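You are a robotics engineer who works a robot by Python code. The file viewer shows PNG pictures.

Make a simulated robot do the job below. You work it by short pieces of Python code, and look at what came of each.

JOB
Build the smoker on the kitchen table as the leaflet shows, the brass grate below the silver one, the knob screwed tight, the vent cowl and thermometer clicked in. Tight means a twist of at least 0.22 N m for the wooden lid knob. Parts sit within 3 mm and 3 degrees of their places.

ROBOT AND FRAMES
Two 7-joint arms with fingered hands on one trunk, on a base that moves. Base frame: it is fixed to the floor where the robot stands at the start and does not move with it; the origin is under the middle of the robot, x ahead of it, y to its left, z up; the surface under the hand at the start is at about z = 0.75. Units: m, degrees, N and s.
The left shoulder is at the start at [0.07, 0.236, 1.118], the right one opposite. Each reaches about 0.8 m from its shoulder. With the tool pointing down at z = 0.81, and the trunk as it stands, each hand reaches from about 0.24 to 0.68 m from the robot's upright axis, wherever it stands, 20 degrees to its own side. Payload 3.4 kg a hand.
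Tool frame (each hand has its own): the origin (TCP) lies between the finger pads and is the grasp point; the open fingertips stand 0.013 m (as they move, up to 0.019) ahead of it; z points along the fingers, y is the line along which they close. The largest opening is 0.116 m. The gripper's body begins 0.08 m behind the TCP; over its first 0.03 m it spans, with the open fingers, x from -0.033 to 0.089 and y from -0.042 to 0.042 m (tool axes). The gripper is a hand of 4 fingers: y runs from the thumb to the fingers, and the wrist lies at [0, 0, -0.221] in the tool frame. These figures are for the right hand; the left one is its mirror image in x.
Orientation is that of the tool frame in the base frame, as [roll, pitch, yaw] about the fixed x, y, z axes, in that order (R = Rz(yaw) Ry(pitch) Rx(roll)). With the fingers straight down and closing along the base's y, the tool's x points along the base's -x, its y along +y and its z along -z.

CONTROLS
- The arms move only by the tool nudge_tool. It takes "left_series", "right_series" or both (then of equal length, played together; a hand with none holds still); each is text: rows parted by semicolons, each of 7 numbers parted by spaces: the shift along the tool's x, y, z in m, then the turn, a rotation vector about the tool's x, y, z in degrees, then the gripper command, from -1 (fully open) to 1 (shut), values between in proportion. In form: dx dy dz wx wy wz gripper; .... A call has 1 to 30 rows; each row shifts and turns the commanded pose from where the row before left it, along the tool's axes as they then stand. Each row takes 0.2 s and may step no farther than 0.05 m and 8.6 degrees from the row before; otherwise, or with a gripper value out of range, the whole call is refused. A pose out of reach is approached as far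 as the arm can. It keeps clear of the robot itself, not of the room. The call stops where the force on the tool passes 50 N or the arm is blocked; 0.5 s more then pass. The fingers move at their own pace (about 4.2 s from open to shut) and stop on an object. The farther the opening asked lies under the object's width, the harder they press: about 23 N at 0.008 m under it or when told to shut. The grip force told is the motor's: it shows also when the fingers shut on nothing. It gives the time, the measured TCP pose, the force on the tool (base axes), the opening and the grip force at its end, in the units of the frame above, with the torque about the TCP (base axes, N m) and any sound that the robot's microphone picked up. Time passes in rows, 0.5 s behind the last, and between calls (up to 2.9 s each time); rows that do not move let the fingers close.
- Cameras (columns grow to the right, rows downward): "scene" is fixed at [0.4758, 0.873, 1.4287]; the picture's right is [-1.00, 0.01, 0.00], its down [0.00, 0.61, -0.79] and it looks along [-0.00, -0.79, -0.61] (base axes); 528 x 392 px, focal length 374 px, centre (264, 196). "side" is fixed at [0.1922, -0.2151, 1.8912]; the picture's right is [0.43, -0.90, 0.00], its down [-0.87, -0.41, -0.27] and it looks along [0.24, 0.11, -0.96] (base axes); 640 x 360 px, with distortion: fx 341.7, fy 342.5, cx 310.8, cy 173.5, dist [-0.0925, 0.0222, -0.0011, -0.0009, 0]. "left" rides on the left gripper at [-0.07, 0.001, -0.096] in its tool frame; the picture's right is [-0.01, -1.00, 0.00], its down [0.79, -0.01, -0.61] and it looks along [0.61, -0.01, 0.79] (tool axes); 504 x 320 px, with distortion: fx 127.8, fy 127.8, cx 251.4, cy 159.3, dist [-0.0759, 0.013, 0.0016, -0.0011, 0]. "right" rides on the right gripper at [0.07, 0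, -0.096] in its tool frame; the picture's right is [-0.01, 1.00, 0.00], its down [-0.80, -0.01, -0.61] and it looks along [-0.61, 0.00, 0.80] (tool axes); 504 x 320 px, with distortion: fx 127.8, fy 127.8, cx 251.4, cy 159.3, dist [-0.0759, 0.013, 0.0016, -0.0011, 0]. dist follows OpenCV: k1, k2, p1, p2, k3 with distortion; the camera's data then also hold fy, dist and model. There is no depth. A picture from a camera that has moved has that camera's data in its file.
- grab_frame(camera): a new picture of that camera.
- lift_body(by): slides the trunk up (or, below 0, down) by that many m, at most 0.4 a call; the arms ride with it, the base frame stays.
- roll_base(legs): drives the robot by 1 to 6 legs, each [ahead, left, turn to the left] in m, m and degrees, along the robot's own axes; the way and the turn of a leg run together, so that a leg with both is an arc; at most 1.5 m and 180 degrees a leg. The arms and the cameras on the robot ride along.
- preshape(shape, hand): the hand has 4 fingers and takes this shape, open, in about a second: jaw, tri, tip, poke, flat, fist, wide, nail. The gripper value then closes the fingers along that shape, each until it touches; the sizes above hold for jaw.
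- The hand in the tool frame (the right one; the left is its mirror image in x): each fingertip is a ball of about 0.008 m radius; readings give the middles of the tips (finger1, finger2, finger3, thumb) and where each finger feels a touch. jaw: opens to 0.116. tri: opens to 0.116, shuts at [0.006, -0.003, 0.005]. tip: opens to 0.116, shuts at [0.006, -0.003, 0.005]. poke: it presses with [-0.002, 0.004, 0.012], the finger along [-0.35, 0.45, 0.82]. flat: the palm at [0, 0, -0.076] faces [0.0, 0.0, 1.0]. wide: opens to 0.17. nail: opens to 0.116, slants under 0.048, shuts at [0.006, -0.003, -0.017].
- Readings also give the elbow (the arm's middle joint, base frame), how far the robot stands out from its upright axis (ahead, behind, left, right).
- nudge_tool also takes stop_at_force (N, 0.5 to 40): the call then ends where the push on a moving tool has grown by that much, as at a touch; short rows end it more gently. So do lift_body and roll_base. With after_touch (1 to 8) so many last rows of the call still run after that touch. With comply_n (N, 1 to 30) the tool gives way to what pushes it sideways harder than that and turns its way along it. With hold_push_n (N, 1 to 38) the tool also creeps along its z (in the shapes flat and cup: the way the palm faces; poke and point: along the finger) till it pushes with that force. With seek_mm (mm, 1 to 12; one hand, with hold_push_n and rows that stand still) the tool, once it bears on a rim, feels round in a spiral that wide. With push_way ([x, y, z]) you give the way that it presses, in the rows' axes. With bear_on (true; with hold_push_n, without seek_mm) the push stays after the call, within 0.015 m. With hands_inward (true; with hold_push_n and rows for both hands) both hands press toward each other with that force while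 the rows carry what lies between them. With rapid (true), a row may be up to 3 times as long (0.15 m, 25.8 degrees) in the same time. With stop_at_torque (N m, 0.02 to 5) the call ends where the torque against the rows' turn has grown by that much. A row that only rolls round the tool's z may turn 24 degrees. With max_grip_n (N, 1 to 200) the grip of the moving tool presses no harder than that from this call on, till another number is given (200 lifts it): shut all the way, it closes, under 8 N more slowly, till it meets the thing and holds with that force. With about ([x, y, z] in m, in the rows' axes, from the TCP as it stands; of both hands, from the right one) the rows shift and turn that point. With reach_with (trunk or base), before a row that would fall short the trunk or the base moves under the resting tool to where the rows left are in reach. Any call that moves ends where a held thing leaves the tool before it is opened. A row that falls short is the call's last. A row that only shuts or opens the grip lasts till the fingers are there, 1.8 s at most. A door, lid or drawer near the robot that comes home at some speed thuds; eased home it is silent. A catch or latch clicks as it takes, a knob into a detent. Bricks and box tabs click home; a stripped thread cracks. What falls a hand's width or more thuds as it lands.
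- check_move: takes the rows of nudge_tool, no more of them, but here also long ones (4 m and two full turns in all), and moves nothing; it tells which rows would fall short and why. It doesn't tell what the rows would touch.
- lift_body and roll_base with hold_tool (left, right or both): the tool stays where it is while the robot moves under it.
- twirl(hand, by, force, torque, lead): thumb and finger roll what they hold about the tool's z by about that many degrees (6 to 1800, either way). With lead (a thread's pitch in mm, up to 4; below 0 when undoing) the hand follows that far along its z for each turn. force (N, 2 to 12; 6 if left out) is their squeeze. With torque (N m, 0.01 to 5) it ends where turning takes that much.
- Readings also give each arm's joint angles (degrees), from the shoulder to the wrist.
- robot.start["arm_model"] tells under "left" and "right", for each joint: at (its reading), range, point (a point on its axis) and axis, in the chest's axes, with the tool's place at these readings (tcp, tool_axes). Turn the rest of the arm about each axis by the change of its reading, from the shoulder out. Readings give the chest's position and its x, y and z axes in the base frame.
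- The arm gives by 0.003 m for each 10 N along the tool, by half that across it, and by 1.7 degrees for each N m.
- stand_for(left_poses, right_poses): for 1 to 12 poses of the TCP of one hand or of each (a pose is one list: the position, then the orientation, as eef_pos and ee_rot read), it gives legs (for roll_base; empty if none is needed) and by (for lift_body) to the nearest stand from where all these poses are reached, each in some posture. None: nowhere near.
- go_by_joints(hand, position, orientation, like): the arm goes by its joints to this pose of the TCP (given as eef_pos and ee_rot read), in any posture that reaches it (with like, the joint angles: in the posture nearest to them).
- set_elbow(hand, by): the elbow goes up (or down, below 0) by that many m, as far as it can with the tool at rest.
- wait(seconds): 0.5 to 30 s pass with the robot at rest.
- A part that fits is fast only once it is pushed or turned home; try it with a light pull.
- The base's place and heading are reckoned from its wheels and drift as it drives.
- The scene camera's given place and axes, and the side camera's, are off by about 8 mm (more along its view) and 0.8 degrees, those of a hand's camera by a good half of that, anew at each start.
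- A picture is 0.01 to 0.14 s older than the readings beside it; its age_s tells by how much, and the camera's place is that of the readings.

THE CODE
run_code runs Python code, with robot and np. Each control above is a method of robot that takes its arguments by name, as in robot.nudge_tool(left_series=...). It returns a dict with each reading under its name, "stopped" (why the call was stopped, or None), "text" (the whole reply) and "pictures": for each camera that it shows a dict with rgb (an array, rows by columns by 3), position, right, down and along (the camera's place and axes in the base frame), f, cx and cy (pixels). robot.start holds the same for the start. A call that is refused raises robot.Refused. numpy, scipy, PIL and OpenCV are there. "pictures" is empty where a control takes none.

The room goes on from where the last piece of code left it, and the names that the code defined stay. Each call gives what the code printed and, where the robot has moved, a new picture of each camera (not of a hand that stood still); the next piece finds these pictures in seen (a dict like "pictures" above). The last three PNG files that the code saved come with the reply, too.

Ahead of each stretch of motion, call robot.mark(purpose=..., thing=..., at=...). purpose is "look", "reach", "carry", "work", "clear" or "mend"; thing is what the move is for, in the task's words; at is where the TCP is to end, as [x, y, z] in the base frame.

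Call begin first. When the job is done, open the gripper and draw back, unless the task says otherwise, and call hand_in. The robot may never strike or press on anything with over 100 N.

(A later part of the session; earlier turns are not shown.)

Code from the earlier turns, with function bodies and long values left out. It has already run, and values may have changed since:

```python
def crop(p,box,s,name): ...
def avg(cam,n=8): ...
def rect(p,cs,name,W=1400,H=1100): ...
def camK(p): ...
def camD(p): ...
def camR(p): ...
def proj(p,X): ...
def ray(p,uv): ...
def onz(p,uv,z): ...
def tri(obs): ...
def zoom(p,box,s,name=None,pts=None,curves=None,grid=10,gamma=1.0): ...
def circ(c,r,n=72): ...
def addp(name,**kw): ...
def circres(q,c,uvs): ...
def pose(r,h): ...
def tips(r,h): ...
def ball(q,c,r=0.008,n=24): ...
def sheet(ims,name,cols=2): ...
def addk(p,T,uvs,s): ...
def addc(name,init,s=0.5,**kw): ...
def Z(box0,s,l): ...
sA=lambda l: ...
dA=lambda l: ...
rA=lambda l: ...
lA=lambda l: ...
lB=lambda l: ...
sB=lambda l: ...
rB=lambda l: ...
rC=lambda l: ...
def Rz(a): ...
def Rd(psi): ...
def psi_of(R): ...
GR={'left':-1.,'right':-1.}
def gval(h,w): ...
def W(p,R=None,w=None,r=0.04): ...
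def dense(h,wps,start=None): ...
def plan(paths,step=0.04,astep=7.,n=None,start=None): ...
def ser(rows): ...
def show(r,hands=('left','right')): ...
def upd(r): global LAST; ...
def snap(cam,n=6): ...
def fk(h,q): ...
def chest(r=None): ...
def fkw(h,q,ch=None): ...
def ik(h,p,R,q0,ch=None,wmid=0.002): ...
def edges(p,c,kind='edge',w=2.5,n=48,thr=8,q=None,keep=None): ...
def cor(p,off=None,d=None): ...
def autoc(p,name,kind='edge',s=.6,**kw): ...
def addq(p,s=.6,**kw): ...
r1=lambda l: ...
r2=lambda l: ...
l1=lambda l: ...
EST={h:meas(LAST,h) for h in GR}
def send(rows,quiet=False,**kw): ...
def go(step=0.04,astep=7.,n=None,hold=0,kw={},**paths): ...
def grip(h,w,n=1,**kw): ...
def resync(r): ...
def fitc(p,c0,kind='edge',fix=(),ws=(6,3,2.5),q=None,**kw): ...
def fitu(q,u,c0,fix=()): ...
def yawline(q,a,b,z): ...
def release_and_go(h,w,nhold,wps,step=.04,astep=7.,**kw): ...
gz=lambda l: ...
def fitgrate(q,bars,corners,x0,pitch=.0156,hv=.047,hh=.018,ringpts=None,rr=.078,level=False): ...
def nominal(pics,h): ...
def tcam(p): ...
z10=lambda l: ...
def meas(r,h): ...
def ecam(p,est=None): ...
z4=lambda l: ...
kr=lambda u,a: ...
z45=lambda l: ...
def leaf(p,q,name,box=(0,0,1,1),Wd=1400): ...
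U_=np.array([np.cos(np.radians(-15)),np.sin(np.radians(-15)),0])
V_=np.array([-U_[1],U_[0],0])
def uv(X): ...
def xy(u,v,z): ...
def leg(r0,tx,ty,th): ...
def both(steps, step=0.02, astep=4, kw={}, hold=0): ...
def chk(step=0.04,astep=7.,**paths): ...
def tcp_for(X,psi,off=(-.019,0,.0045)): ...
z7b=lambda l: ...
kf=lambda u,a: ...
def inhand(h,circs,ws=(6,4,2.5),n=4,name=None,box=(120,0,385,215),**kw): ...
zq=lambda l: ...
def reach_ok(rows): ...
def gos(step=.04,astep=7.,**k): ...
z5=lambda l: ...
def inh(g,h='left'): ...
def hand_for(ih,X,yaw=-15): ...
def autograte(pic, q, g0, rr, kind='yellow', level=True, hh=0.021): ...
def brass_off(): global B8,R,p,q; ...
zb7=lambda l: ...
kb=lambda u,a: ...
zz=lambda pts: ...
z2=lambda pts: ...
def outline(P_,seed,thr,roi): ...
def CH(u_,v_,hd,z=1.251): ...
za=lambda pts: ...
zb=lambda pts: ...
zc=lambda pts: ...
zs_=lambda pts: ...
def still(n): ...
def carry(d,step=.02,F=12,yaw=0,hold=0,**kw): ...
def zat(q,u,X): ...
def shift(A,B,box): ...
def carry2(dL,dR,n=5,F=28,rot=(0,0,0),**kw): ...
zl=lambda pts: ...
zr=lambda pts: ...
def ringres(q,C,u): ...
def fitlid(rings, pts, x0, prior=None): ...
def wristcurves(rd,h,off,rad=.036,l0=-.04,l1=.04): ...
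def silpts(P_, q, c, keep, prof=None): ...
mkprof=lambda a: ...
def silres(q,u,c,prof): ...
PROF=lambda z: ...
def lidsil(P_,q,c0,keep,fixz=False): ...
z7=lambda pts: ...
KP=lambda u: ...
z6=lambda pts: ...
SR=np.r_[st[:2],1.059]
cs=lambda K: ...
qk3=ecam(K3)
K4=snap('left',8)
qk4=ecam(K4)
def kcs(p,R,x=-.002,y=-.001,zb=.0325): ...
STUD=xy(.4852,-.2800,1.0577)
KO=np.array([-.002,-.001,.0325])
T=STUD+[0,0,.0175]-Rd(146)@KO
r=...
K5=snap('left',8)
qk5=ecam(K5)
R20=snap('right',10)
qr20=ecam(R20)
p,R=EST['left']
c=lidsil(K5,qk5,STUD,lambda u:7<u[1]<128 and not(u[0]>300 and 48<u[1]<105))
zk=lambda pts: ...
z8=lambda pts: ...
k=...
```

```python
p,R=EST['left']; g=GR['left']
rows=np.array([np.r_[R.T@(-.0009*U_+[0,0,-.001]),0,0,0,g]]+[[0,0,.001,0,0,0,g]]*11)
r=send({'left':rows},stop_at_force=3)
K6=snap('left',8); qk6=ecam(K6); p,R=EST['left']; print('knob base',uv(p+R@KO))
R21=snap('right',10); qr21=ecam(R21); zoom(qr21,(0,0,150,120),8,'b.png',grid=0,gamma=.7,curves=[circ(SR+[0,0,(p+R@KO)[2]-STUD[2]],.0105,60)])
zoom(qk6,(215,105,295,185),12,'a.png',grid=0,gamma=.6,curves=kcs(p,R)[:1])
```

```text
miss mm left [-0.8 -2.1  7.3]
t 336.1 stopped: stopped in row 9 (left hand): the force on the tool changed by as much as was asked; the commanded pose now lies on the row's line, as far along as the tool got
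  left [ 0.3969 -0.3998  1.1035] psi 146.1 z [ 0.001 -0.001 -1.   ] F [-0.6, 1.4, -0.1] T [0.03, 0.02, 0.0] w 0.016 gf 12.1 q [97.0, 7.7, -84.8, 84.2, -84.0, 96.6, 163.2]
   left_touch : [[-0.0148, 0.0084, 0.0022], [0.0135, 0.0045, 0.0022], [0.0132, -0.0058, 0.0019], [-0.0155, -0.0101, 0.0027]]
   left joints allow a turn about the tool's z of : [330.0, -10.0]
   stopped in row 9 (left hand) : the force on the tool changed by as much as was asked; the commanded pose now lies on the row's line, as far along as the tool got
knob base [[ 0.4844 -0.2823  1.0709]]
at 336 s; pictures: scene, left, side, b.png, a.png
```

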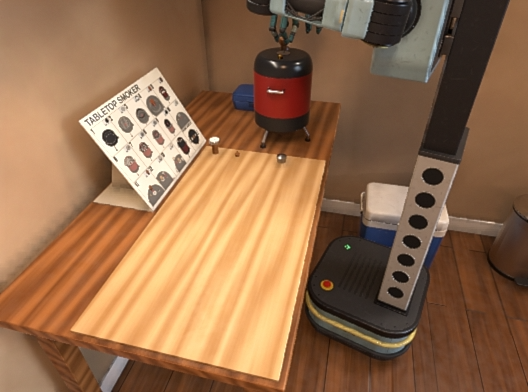

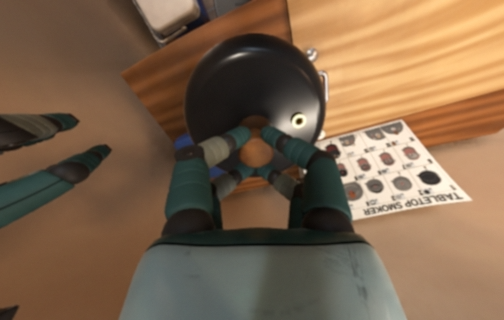

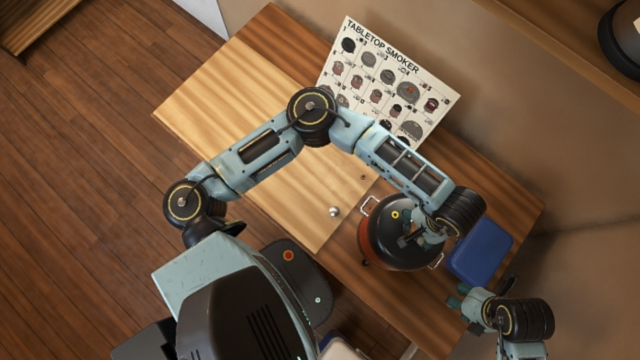

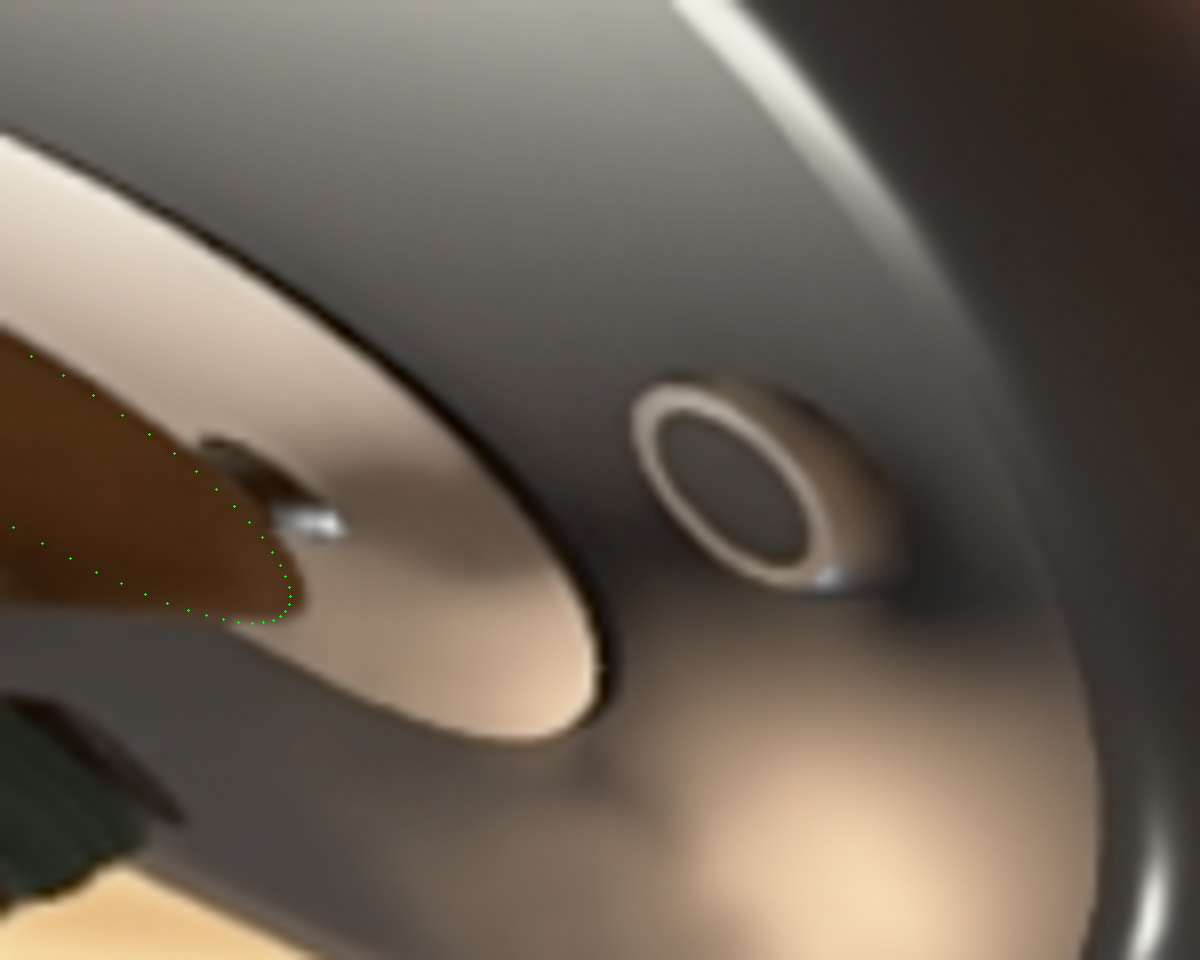

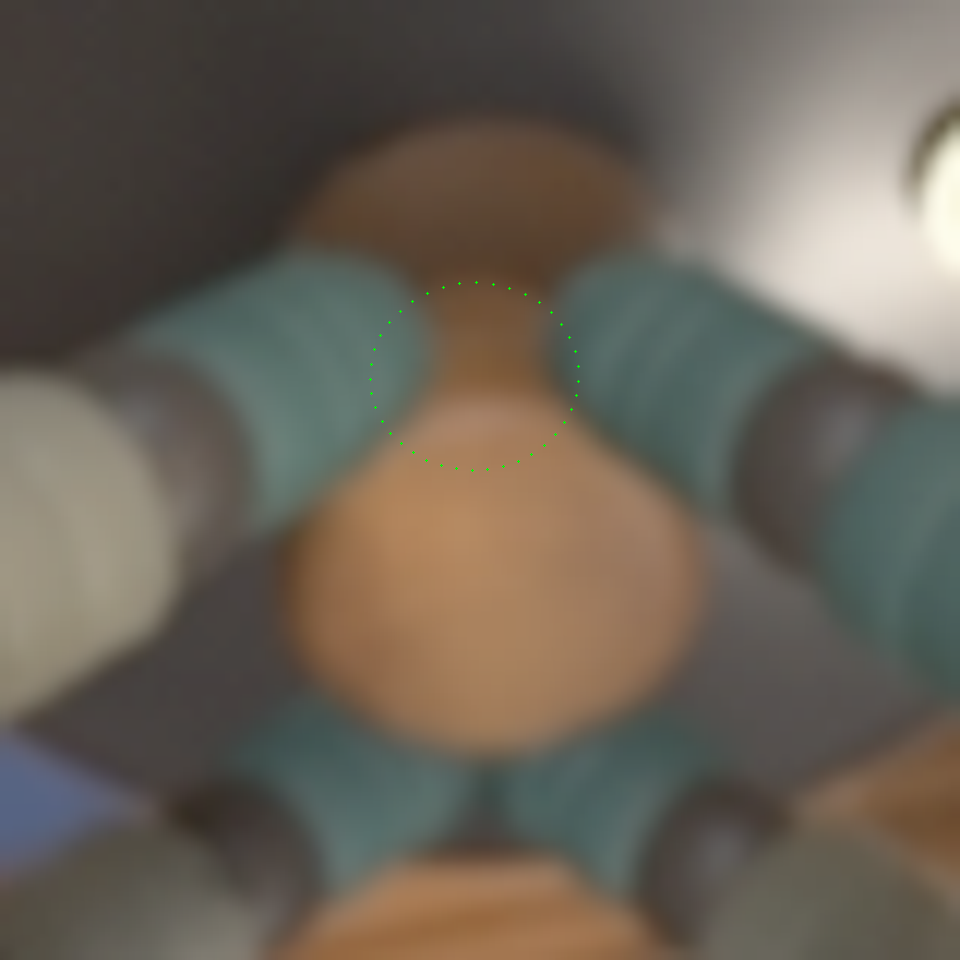

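```python
c=lidsil(K6,qk6,STUD,lambda u:7<u[1]<128 and not(u[0]>300 and 48<u[1]<105)); print('tool',R.T@(c-p))
robot.mark(purpose='work',thing='lid knob',at=list(STUD+[0,0,.036]))
rows=np.array([np.r_[R.T@(.0014*V_),0,0,0,g]]+[[0,0,0,0,0,0,g]]*5)
r=send({'left':rows},hold_push_n=4)
K7=snap('left',8); qk7=ecam(K7); p,R=EST['left']; print('knob base',uv(p+R@KO))
c=lidsil(K7,qk7,STUD,lambda u:7<u[1]<128 and not(u[0]>300 and 48<u[1]<105)); print('tool',R.T@(c-p))
R21=snap('right',10); qr21=ecam(R21); zoom(qr21,(0,0,150,120),8,'b.png',grid=0,gamma=.7,curves=[circ(SR+[0,0,(p+R@KO)[2]-STUD[2]],.0105,60)])
zoom(qk7,(215,105,295,185),12,'a.png',grid=0,gamma=.6,curves=kcs(p,R)[:1])
```

```text
lid axis [[ 0.484  -0.2802  1.0555]] rms 0.44 47
tool [-0.0031 -0.0029  0.0479]
  miss mm left [ 0.3  0.1 -5.8]
t 337.9 stopped: None
  left [ 0.3966 -0.3973  1.0977] psi 146.1 z [ 0.003 -0.002 -1.   ] F [1.6, 0.0, 2.5] T [0.01, 0.03, -0.03] w 0.0155 gf 12.4 q [96.4, 8.2, -85.3, 85.2, -84.5, 96.0, 163.6]
   left_mean force : [0.32, 0.17, 0.15]
   left_touch : [[-0.0145, 0.0075, 0.0021], [0.0142, 0.0049, 0.0019], [0.0143, -0.006, 0.0035], [-0.0149, -0.0095, 0.0033]]
   right_mean force : [0.1, 0.09, 0.03]
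   left joints allow a turn about the tool's z of : [330.0, -10.0]
knob base [[ 0.4847 -0.2808  1.0651]]
lid axis [[ 0.4846 -0.2796  1.0562]] rms 0.44 47
tool [-0.0025 -0.0021  0.0414]
at 338 s; pictures: scene, left, side, b.png, a.png
```

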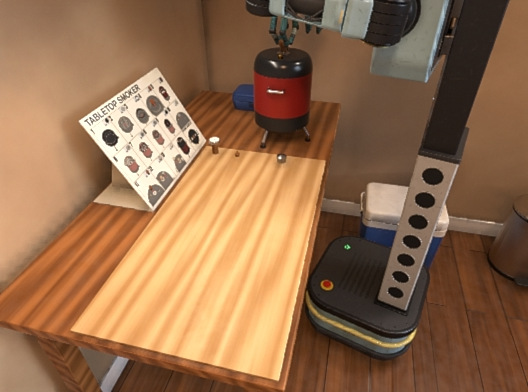

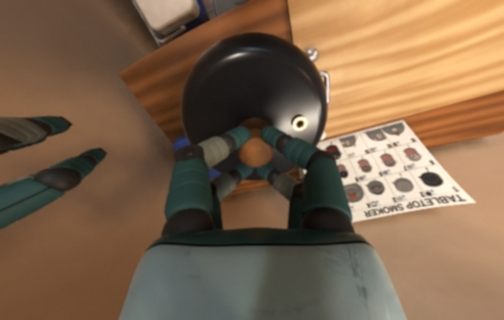

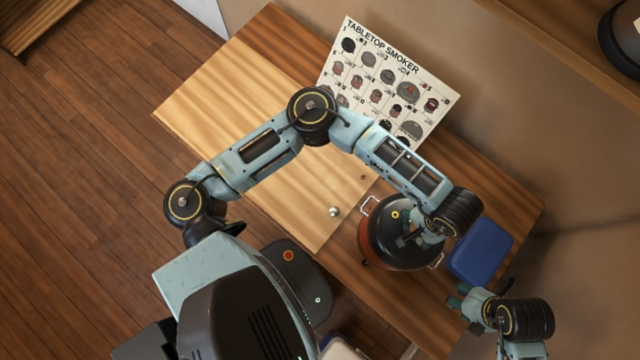

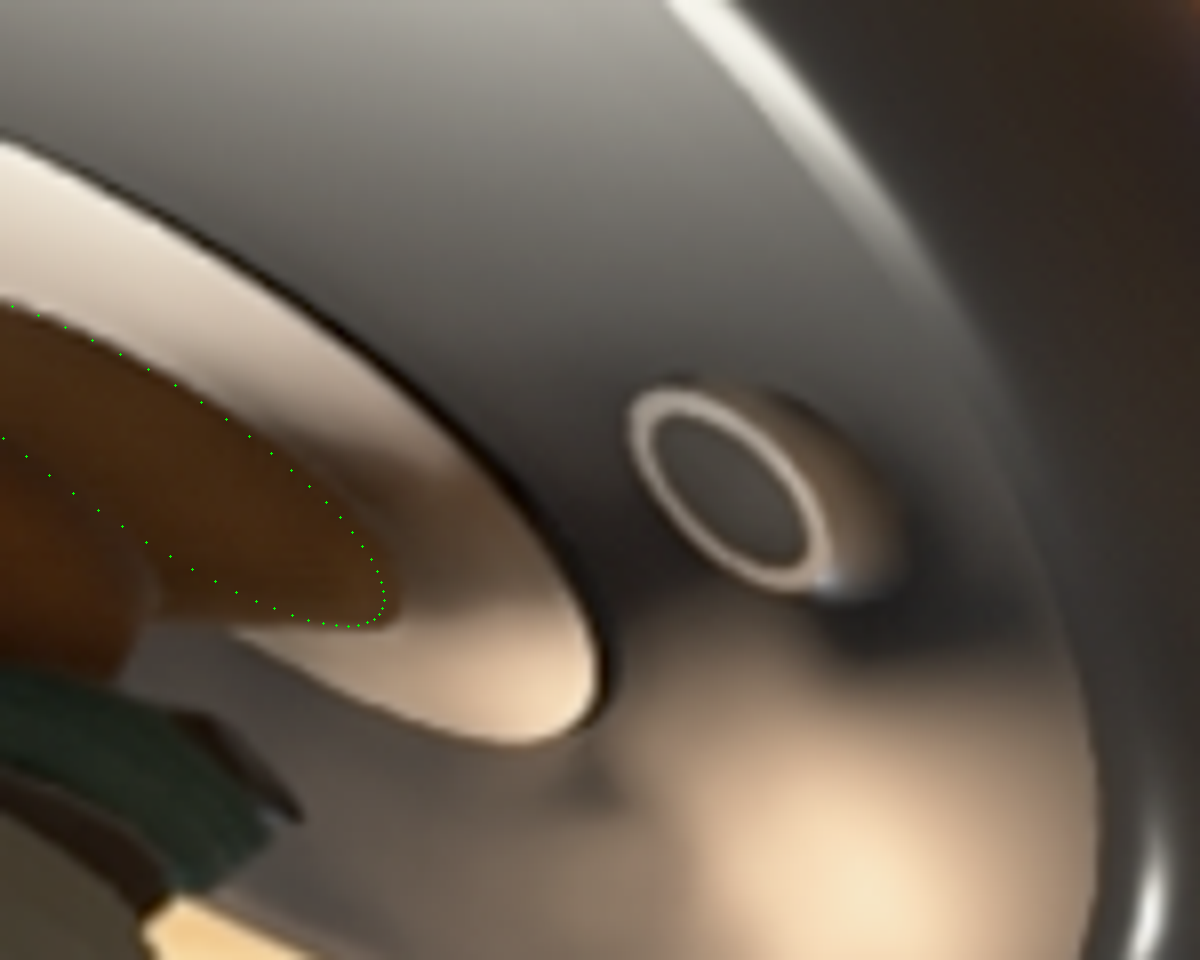

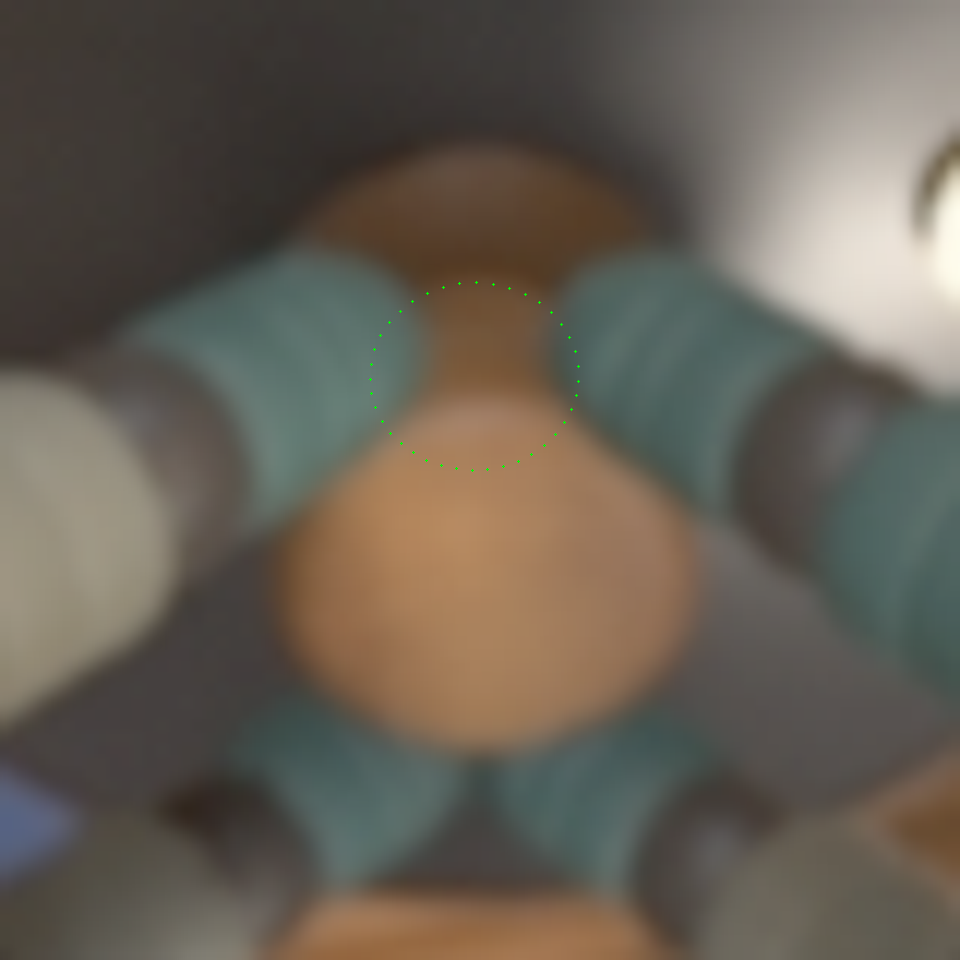

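```python
def turn(deg,step=15,ab=(-.0017,-.001,0),dz=0,**kw):
    n=int(np.ceil(abs(deg)/step)); a=deg/n; ab=np.array(ab,float); g=GR['left']
    rows=np.tile([0,0,dz/n,0,0,a,g],(n,1))
    if np.any(ab): kw['about']=[float(x) for x in ab]
    r=upd(robot.nudge_tool(left_series=ser(rows),**kw)); EST['left']=meas(r,'left'); show(r,['left'])
    p,R=EST['left']; print('axis',uv(p+R@ab),'F uv',uv(np.array(r['left_ft_force'])).round(1)); return r
r=turn(105,hold_push_n=4,stop_at_torque=.15)
K8=snap('left',8); qk8=ecam(K8); p,R=EST['left']
R22=snap('right',10); qr22=ecam(R22); zoom(qr22,(0,0,150,120),8,'b.png',grid=0,gamma=.7,curves=[circ(SR+[0,0,(p+R@KO)[2]-STUD[2]],.0105,60)])
zoom(qk8,(160,20,350,200),6,'a.png',grid=0,gamma=.7,curves=[circ(STUD,.075,60)])
```

```text
t 340.0 stopped: None
  left [ 0.3944 -0.3958  1.097 ] psi 41.1 z [ 0.003  0.002 -1.   ] F [2.1, -1.1, 2.9] T [0.01, -0.08, 0.03] w 0.0162 gf 12.0 q [94.6, 8.2, -83.4, 85.8, -86.2, 97.5, 59.1]
   left_touch : [[-0.015, 0.0076, 0.0029], [0.0146, 0.0049, 0.0017], [0.014, -0.0057, 0.0016], [-0.0148, -0.0102, 0.0032]]
   left joints allow a turn about the tool's z of : [230.0, -110.0]
axis [[ 0.485  -0.2794  1.0967]] F uv [[ 2.3 -0.5  2.9]]
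at 340 s; pictures: scene, left, side, b.png, a.png
```

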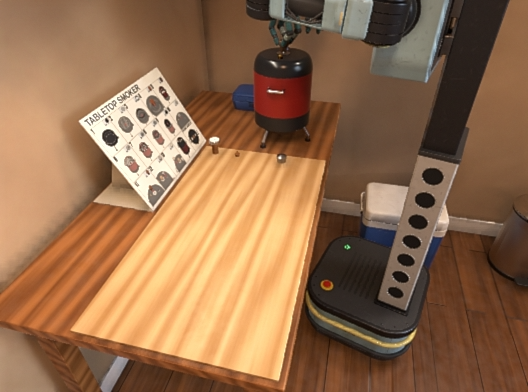

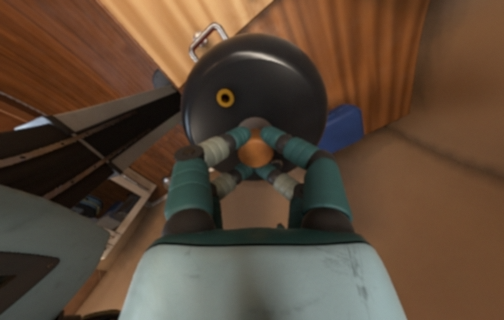

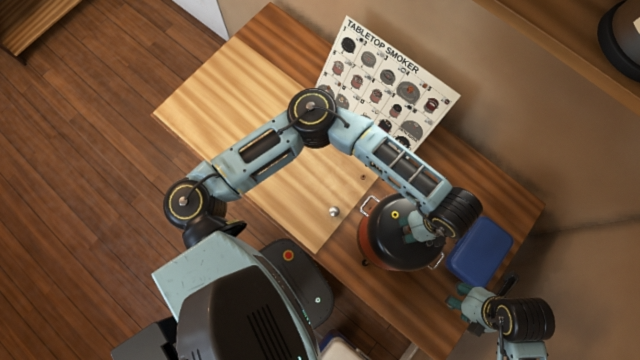

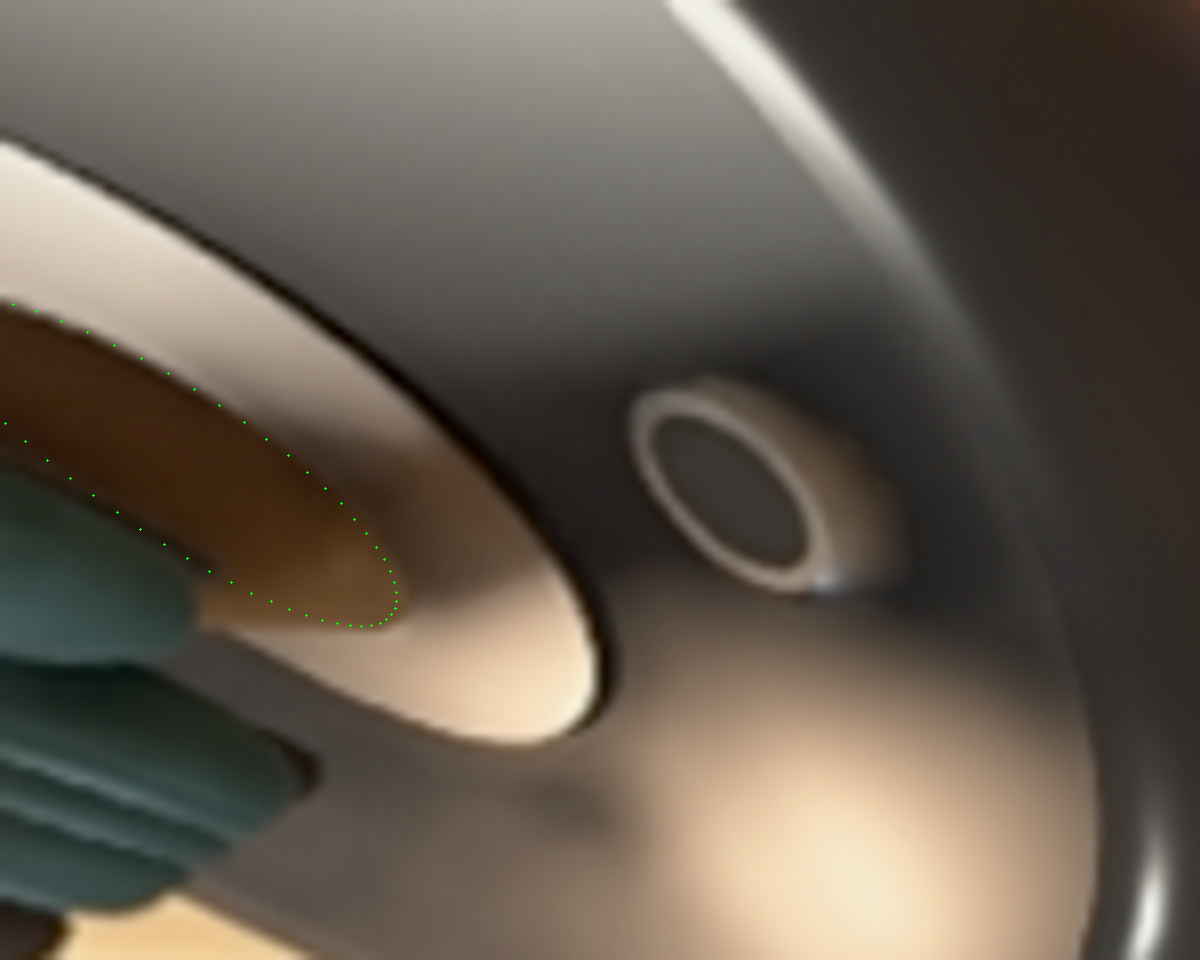

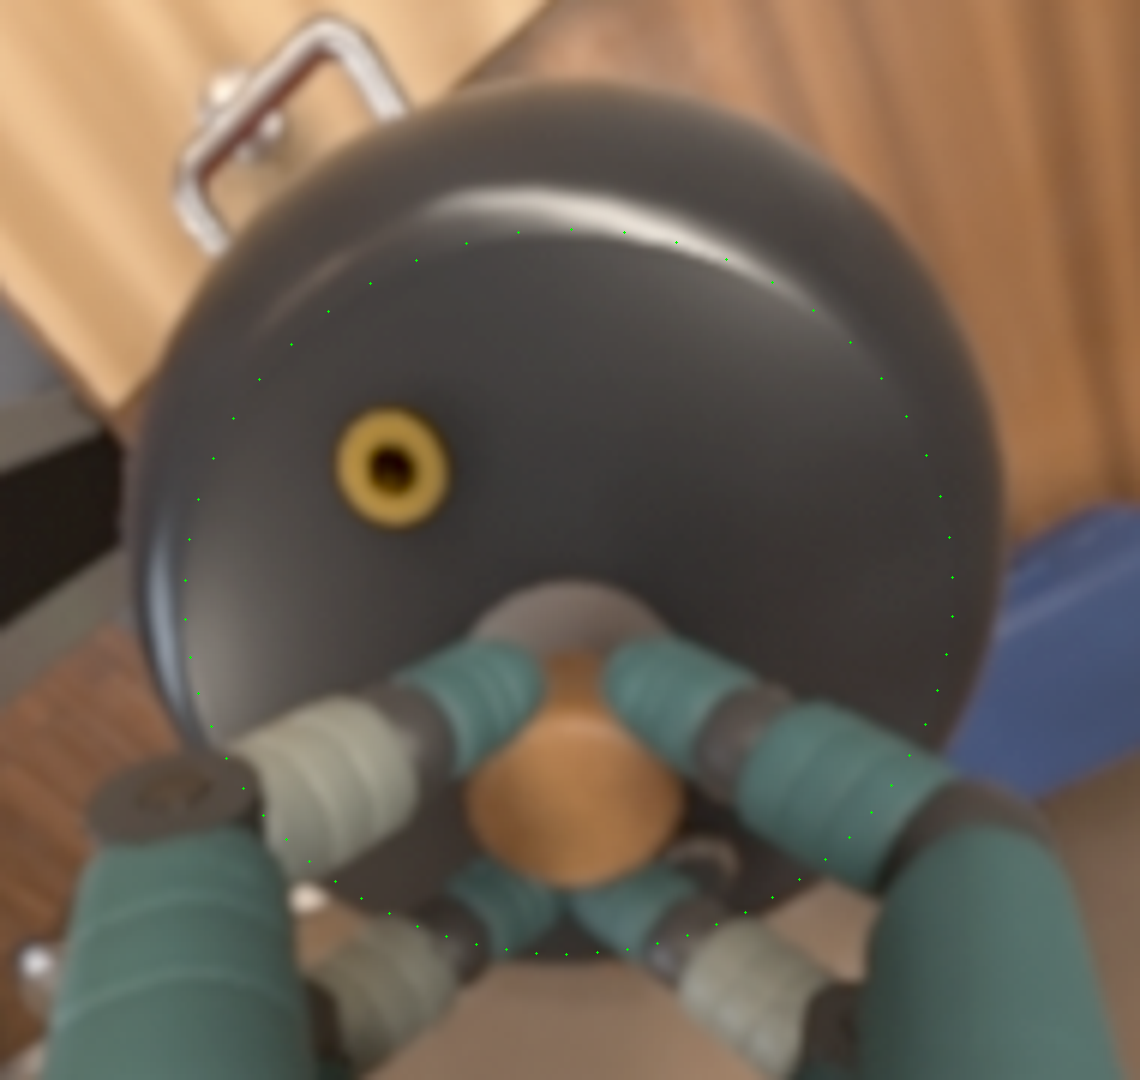

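```python
r=turn(222,hold_push_n=4,stop_at_torque=.15)
K9=snap('left',8); qk9=ecam(K9); p,R=EST['left']
R23=snap('right',10); qr23=ecam(R23); zoom(qr23,(0,0,150,120),8,'b.png',grid=0,gamma=.7,curves=[circ(SR+[0,0,.003],.0108,60)])
zoom(qk9,(160,20,350,200),6,'a.png',grid=0,gamma=.7,curves=[circ(STUD,.075,60)])
```

```text
t 343.6 stopped: None
  left [ 0.3979 -0.3971  1.0949] psi 179.1 z [ 0.002 -0.004 -1.   ] F [-1.3, -0.2, 3.4] T [-0.01, 0.02, 0.07] w 0.0161 gf 12.0 q [92.7, 8.1, -81.3, 85.3, -88.4, 99.0, -163.4]
   left_touch : [[-0.0142, 0.0086, 0.0035], [0.0144, 0.0057, 0.0026], [0.0137, -0.0055, 0.0027], [-0.0154, -0.0102, 0.0023]]
   left joints allow a turn about the tool's z of : [0.0, -330.0]
axis [[ 0.4846 -0.2808  1.0953]] F uv [[-1.2 -0.5  3.4]]
at 344 s; pictures: scene, left, side, b.png, a.png
```

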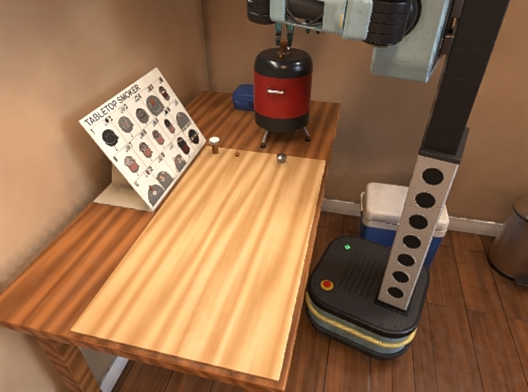

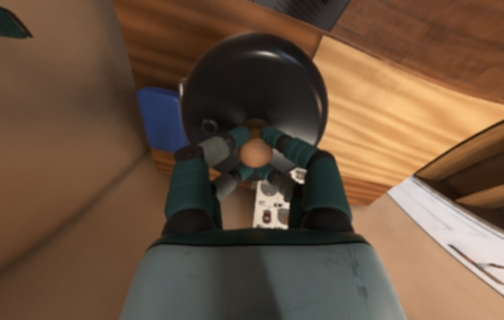

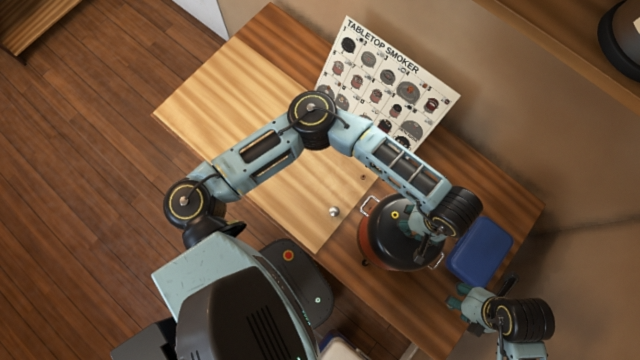

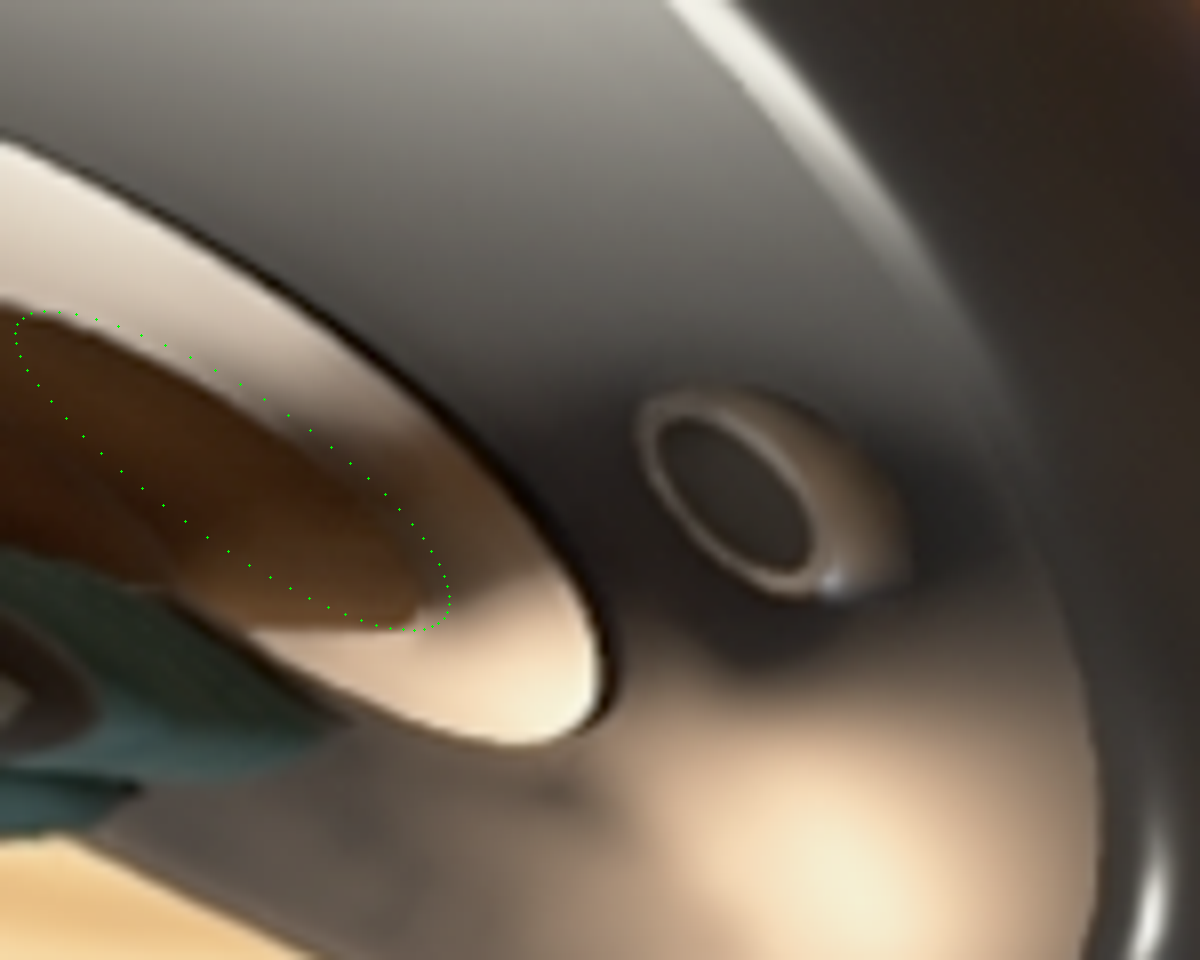

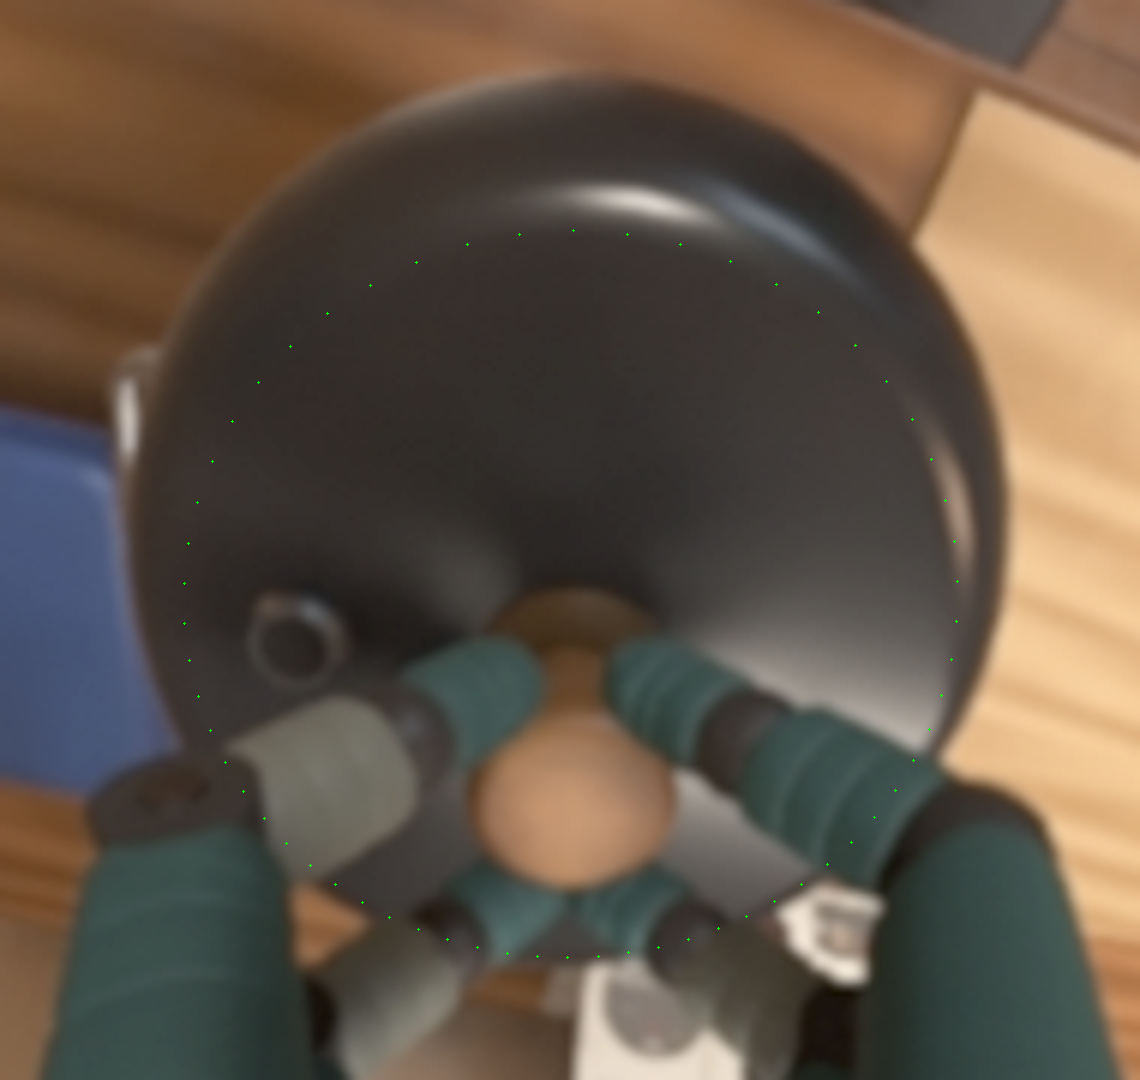

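```python
def rewind(deg,ab=(-.0017,-.001,0),dz=0,F=12):
    go_=gval('left',.028); n=int(np.ceil(deg/23.5)); a=-deg/n
    rows=[[0,0,0,0,0,0,go_]]+[[0,0,dz/n,0,0,a,go_]]*n+[[0,0,0,0,0,0,go_]]+[[0,0,0,0,0,0,1]]*2
    r=upd(robot.nudge_tool(left_series=ser(np.array(rows)),about=list(ab),max_grip_n=F)); GR['left']=1; EST['left']=meas(r,'left'); show(r,['left']); print(r['left_fingertips'])
    p,R=EST['left']; print('axis',uv(p+R@ab),'F uv',uv(np.array(r['left_ft_force'])).round(1)); return r
r=grip('left',.028,2)
assert r['left_grip_width']>.023
r=rewind(327)
K10=snap('left',8); qk10=ecam(K10); p,R=EST['left']
R23=snap('right',10); qr23=ecam(R23); zoom(qr23,(0,0,150,120),8,'b.png',grid=0,gamma=.7,curves=[circ(SR+[0,0,.003],.0108,60)])
zoom(qk10,(160,20,350,200),6,'a.png',grid=0,gamma=.7,curves=[circ(STUD,.075,60)])
```

```text
miss mm left [0.  0.1 0.5]
t 345.7 stopped: None
  left [ 0.3973 -0.3972  1.0959] psi 179.2 z [ 0.003 -0.004 -1.   ] F [-1.1, -0.5, -0.2] T [-0.03, -0.02, 0.03] w 0.0282 gf 0.0 q [92.7, 8.1, -81.3, 85.4, -88.4, 99.0, -163.3]
   left_mean force : [-0.07, -0.4, 0.5]
   right_mean force : [0.01, -0.13, 0.0]
   left joints allow a turn about the tool's z of : [0.0, -330.0]
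t 351.4 stopped: None
  left [ 0.3978 -0.3959  1.0941] psi 146.0 z [ 0.005  0.001 -1.   ] F [1.5, -1.1, -0.4] T [-0.02, 0.01, -0.03] w 0.0104 gf 12.0 q [96.9, 8.3, -86.3, 85.2, -83.9, 95.3, 163.4]
   left_mean force : [0.04, -0.06, 0.18]
   left_touch : [[-0.015, 0.01, 0.0052], [0.014, 0.0051, 0.0044], [0.0142, -0.0048, 0.004], [-0.0148, -0.0094, 0.0037]]
   right_mean force : [-0.06, -0.16, 0.01]
   left joints allow a turn about the tool's z of : [330.0, -10.0]
[[-0.0186, 0.0123, 0.0039], [0.0199, 0.0074, 0.0031], [0.0186, -0.0071, 0.0032], [-0.0189, -0.0123, 0.0036]]
axis [[ 0.485  -0.2793  1.0947]] F uv [[ 1.7 -0.7 -0.4]]
at 351 s; pictures: scene, left, side, b.png, a.png
```

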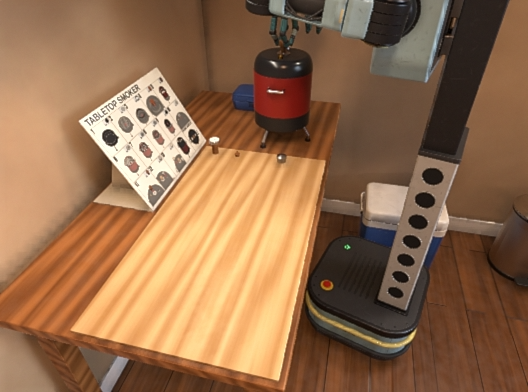

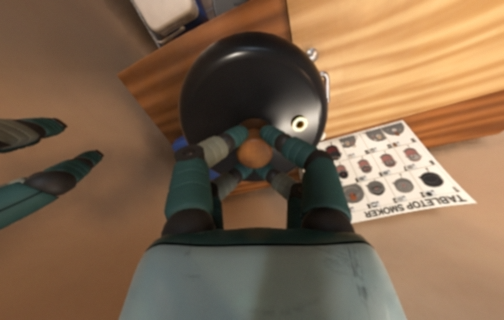

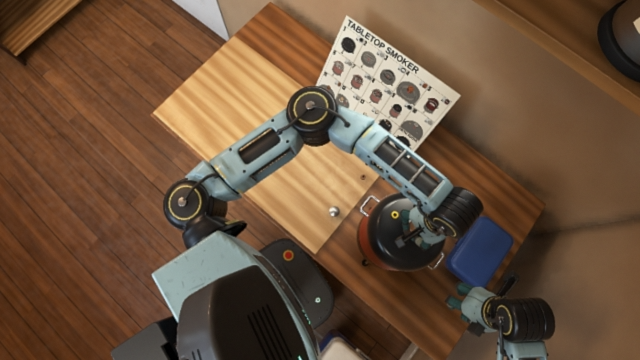

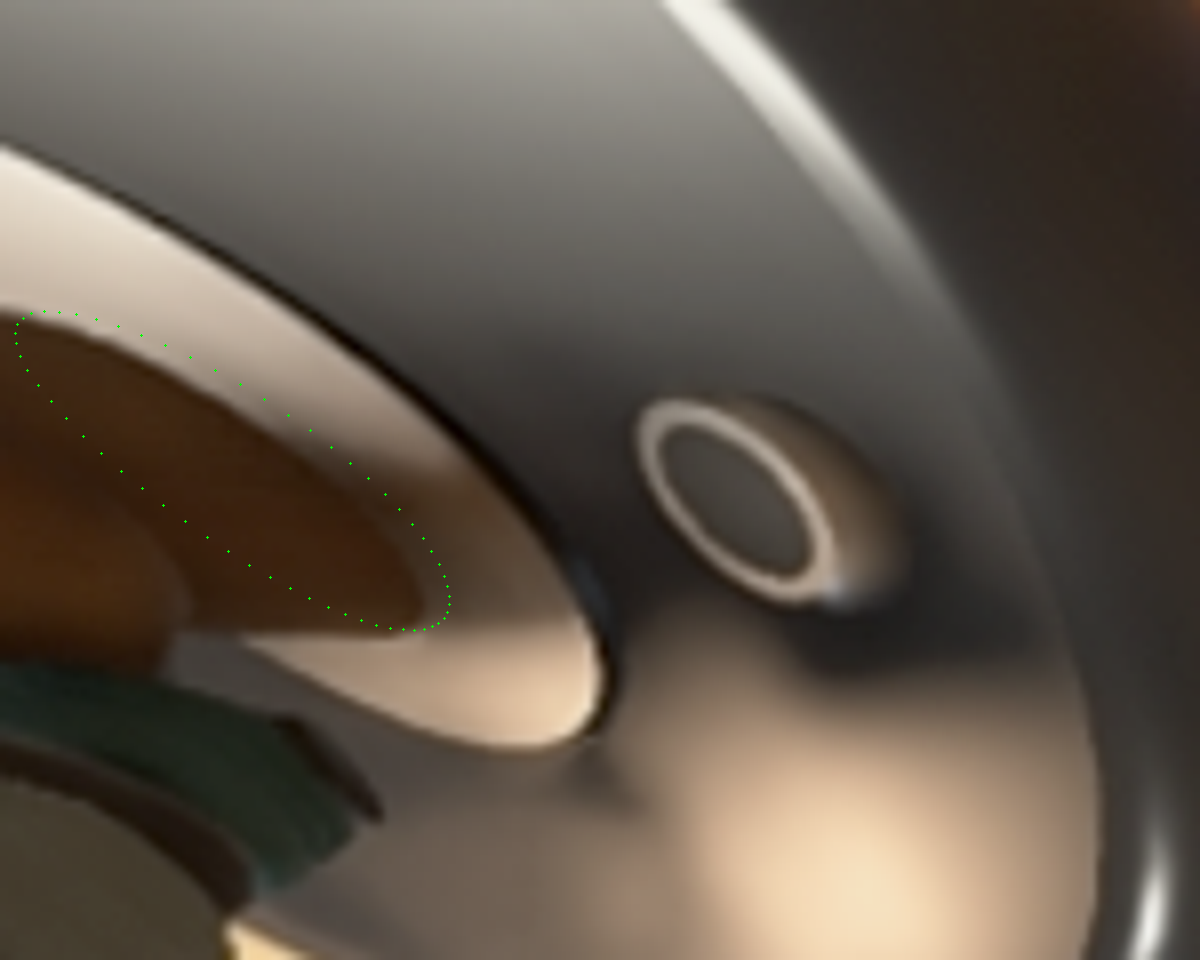

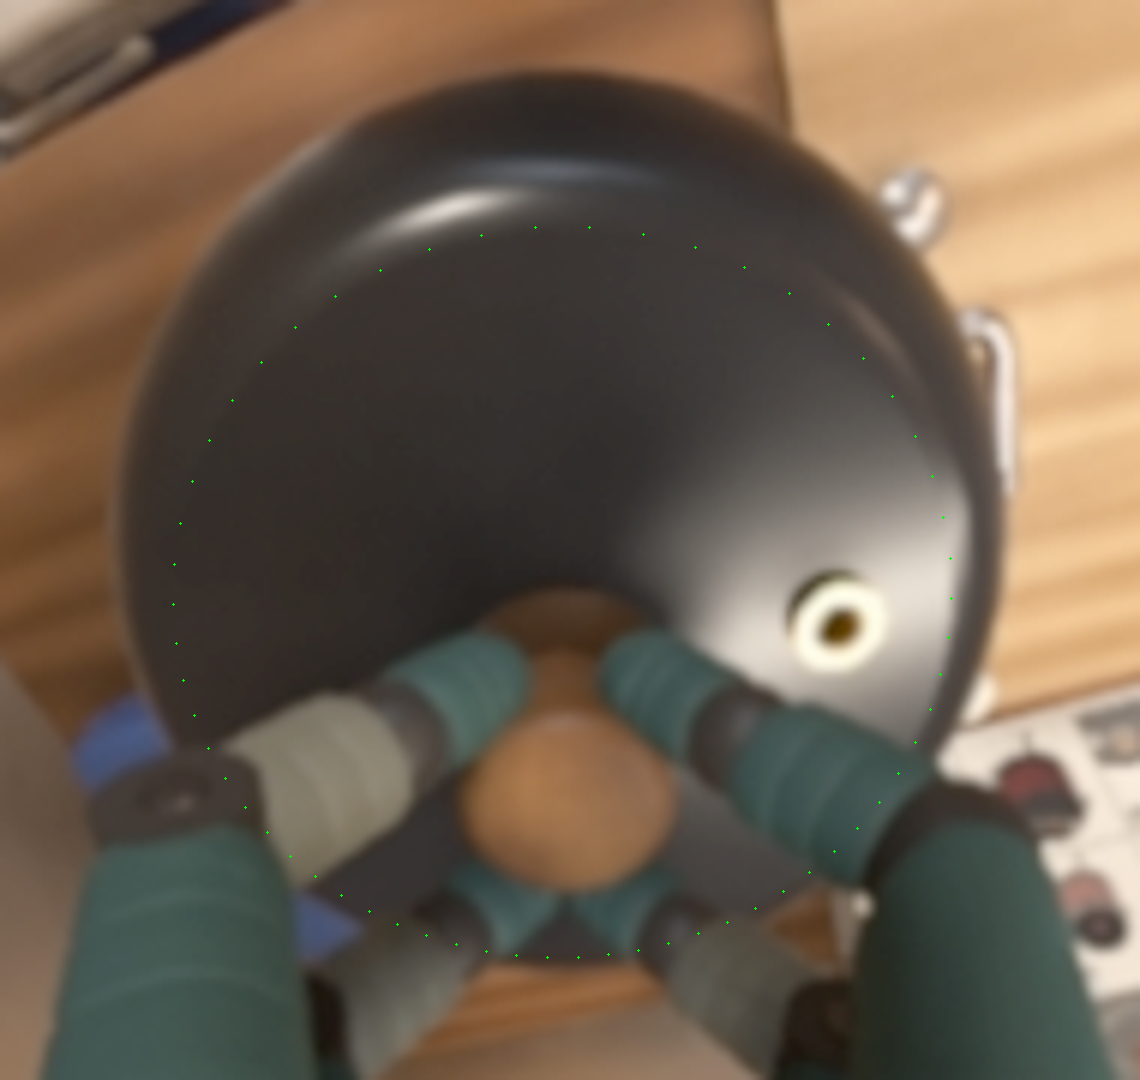

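```python
AB=(-.0018,0,0)
r=turn(327,step=18,ab=AB,hold_push_n=4,stop_at_torque=.15)
K11=snap('left',8); qk11=ecam(K11); p,R=EST['left']
R24=snap('right',10); qr24=ecam(R24); zoom(qr24,(0,0,150,120),8,'b.png',grid=0,gamma=.7,curves=[circ(SR+[0,0,.003],.0108,60)])
zoom(qk11,(160,20,350,200),6,'a.png',grid=0,gamma=.7,curves=[circ(STUD,.075,60)])
```

```text
t 355.9 stopped: None
  left [ 0.3976 -0.3962  1.092 ] psi 179.2 z [ 0.007 -0.004 -1.   ] F [1.9, -1.2, 4.2] T [0.02, -0.04, 0.04] w 0.0109 gf 12.3 q [92.8, 8.3, -82.0, 86.0, -88.4, 98.4, -163.1]
   left_touch : [[-0.0152, 0.0098, 0.0038], [0.0137, 0.0045, 0.004], [0.0138, -0.0044, 0.0038], [-0.0154, -0.0089, 0.0039]]
   left joints allow a turn about the tool's z of : [0.0, -330.0]
axis [[ 0.485  -0.2809  1.093 ]] F uv [[ 2.1 -0.7  4.2]]
at 356 s; pictures: scene, left, side, b.png, a.png
```

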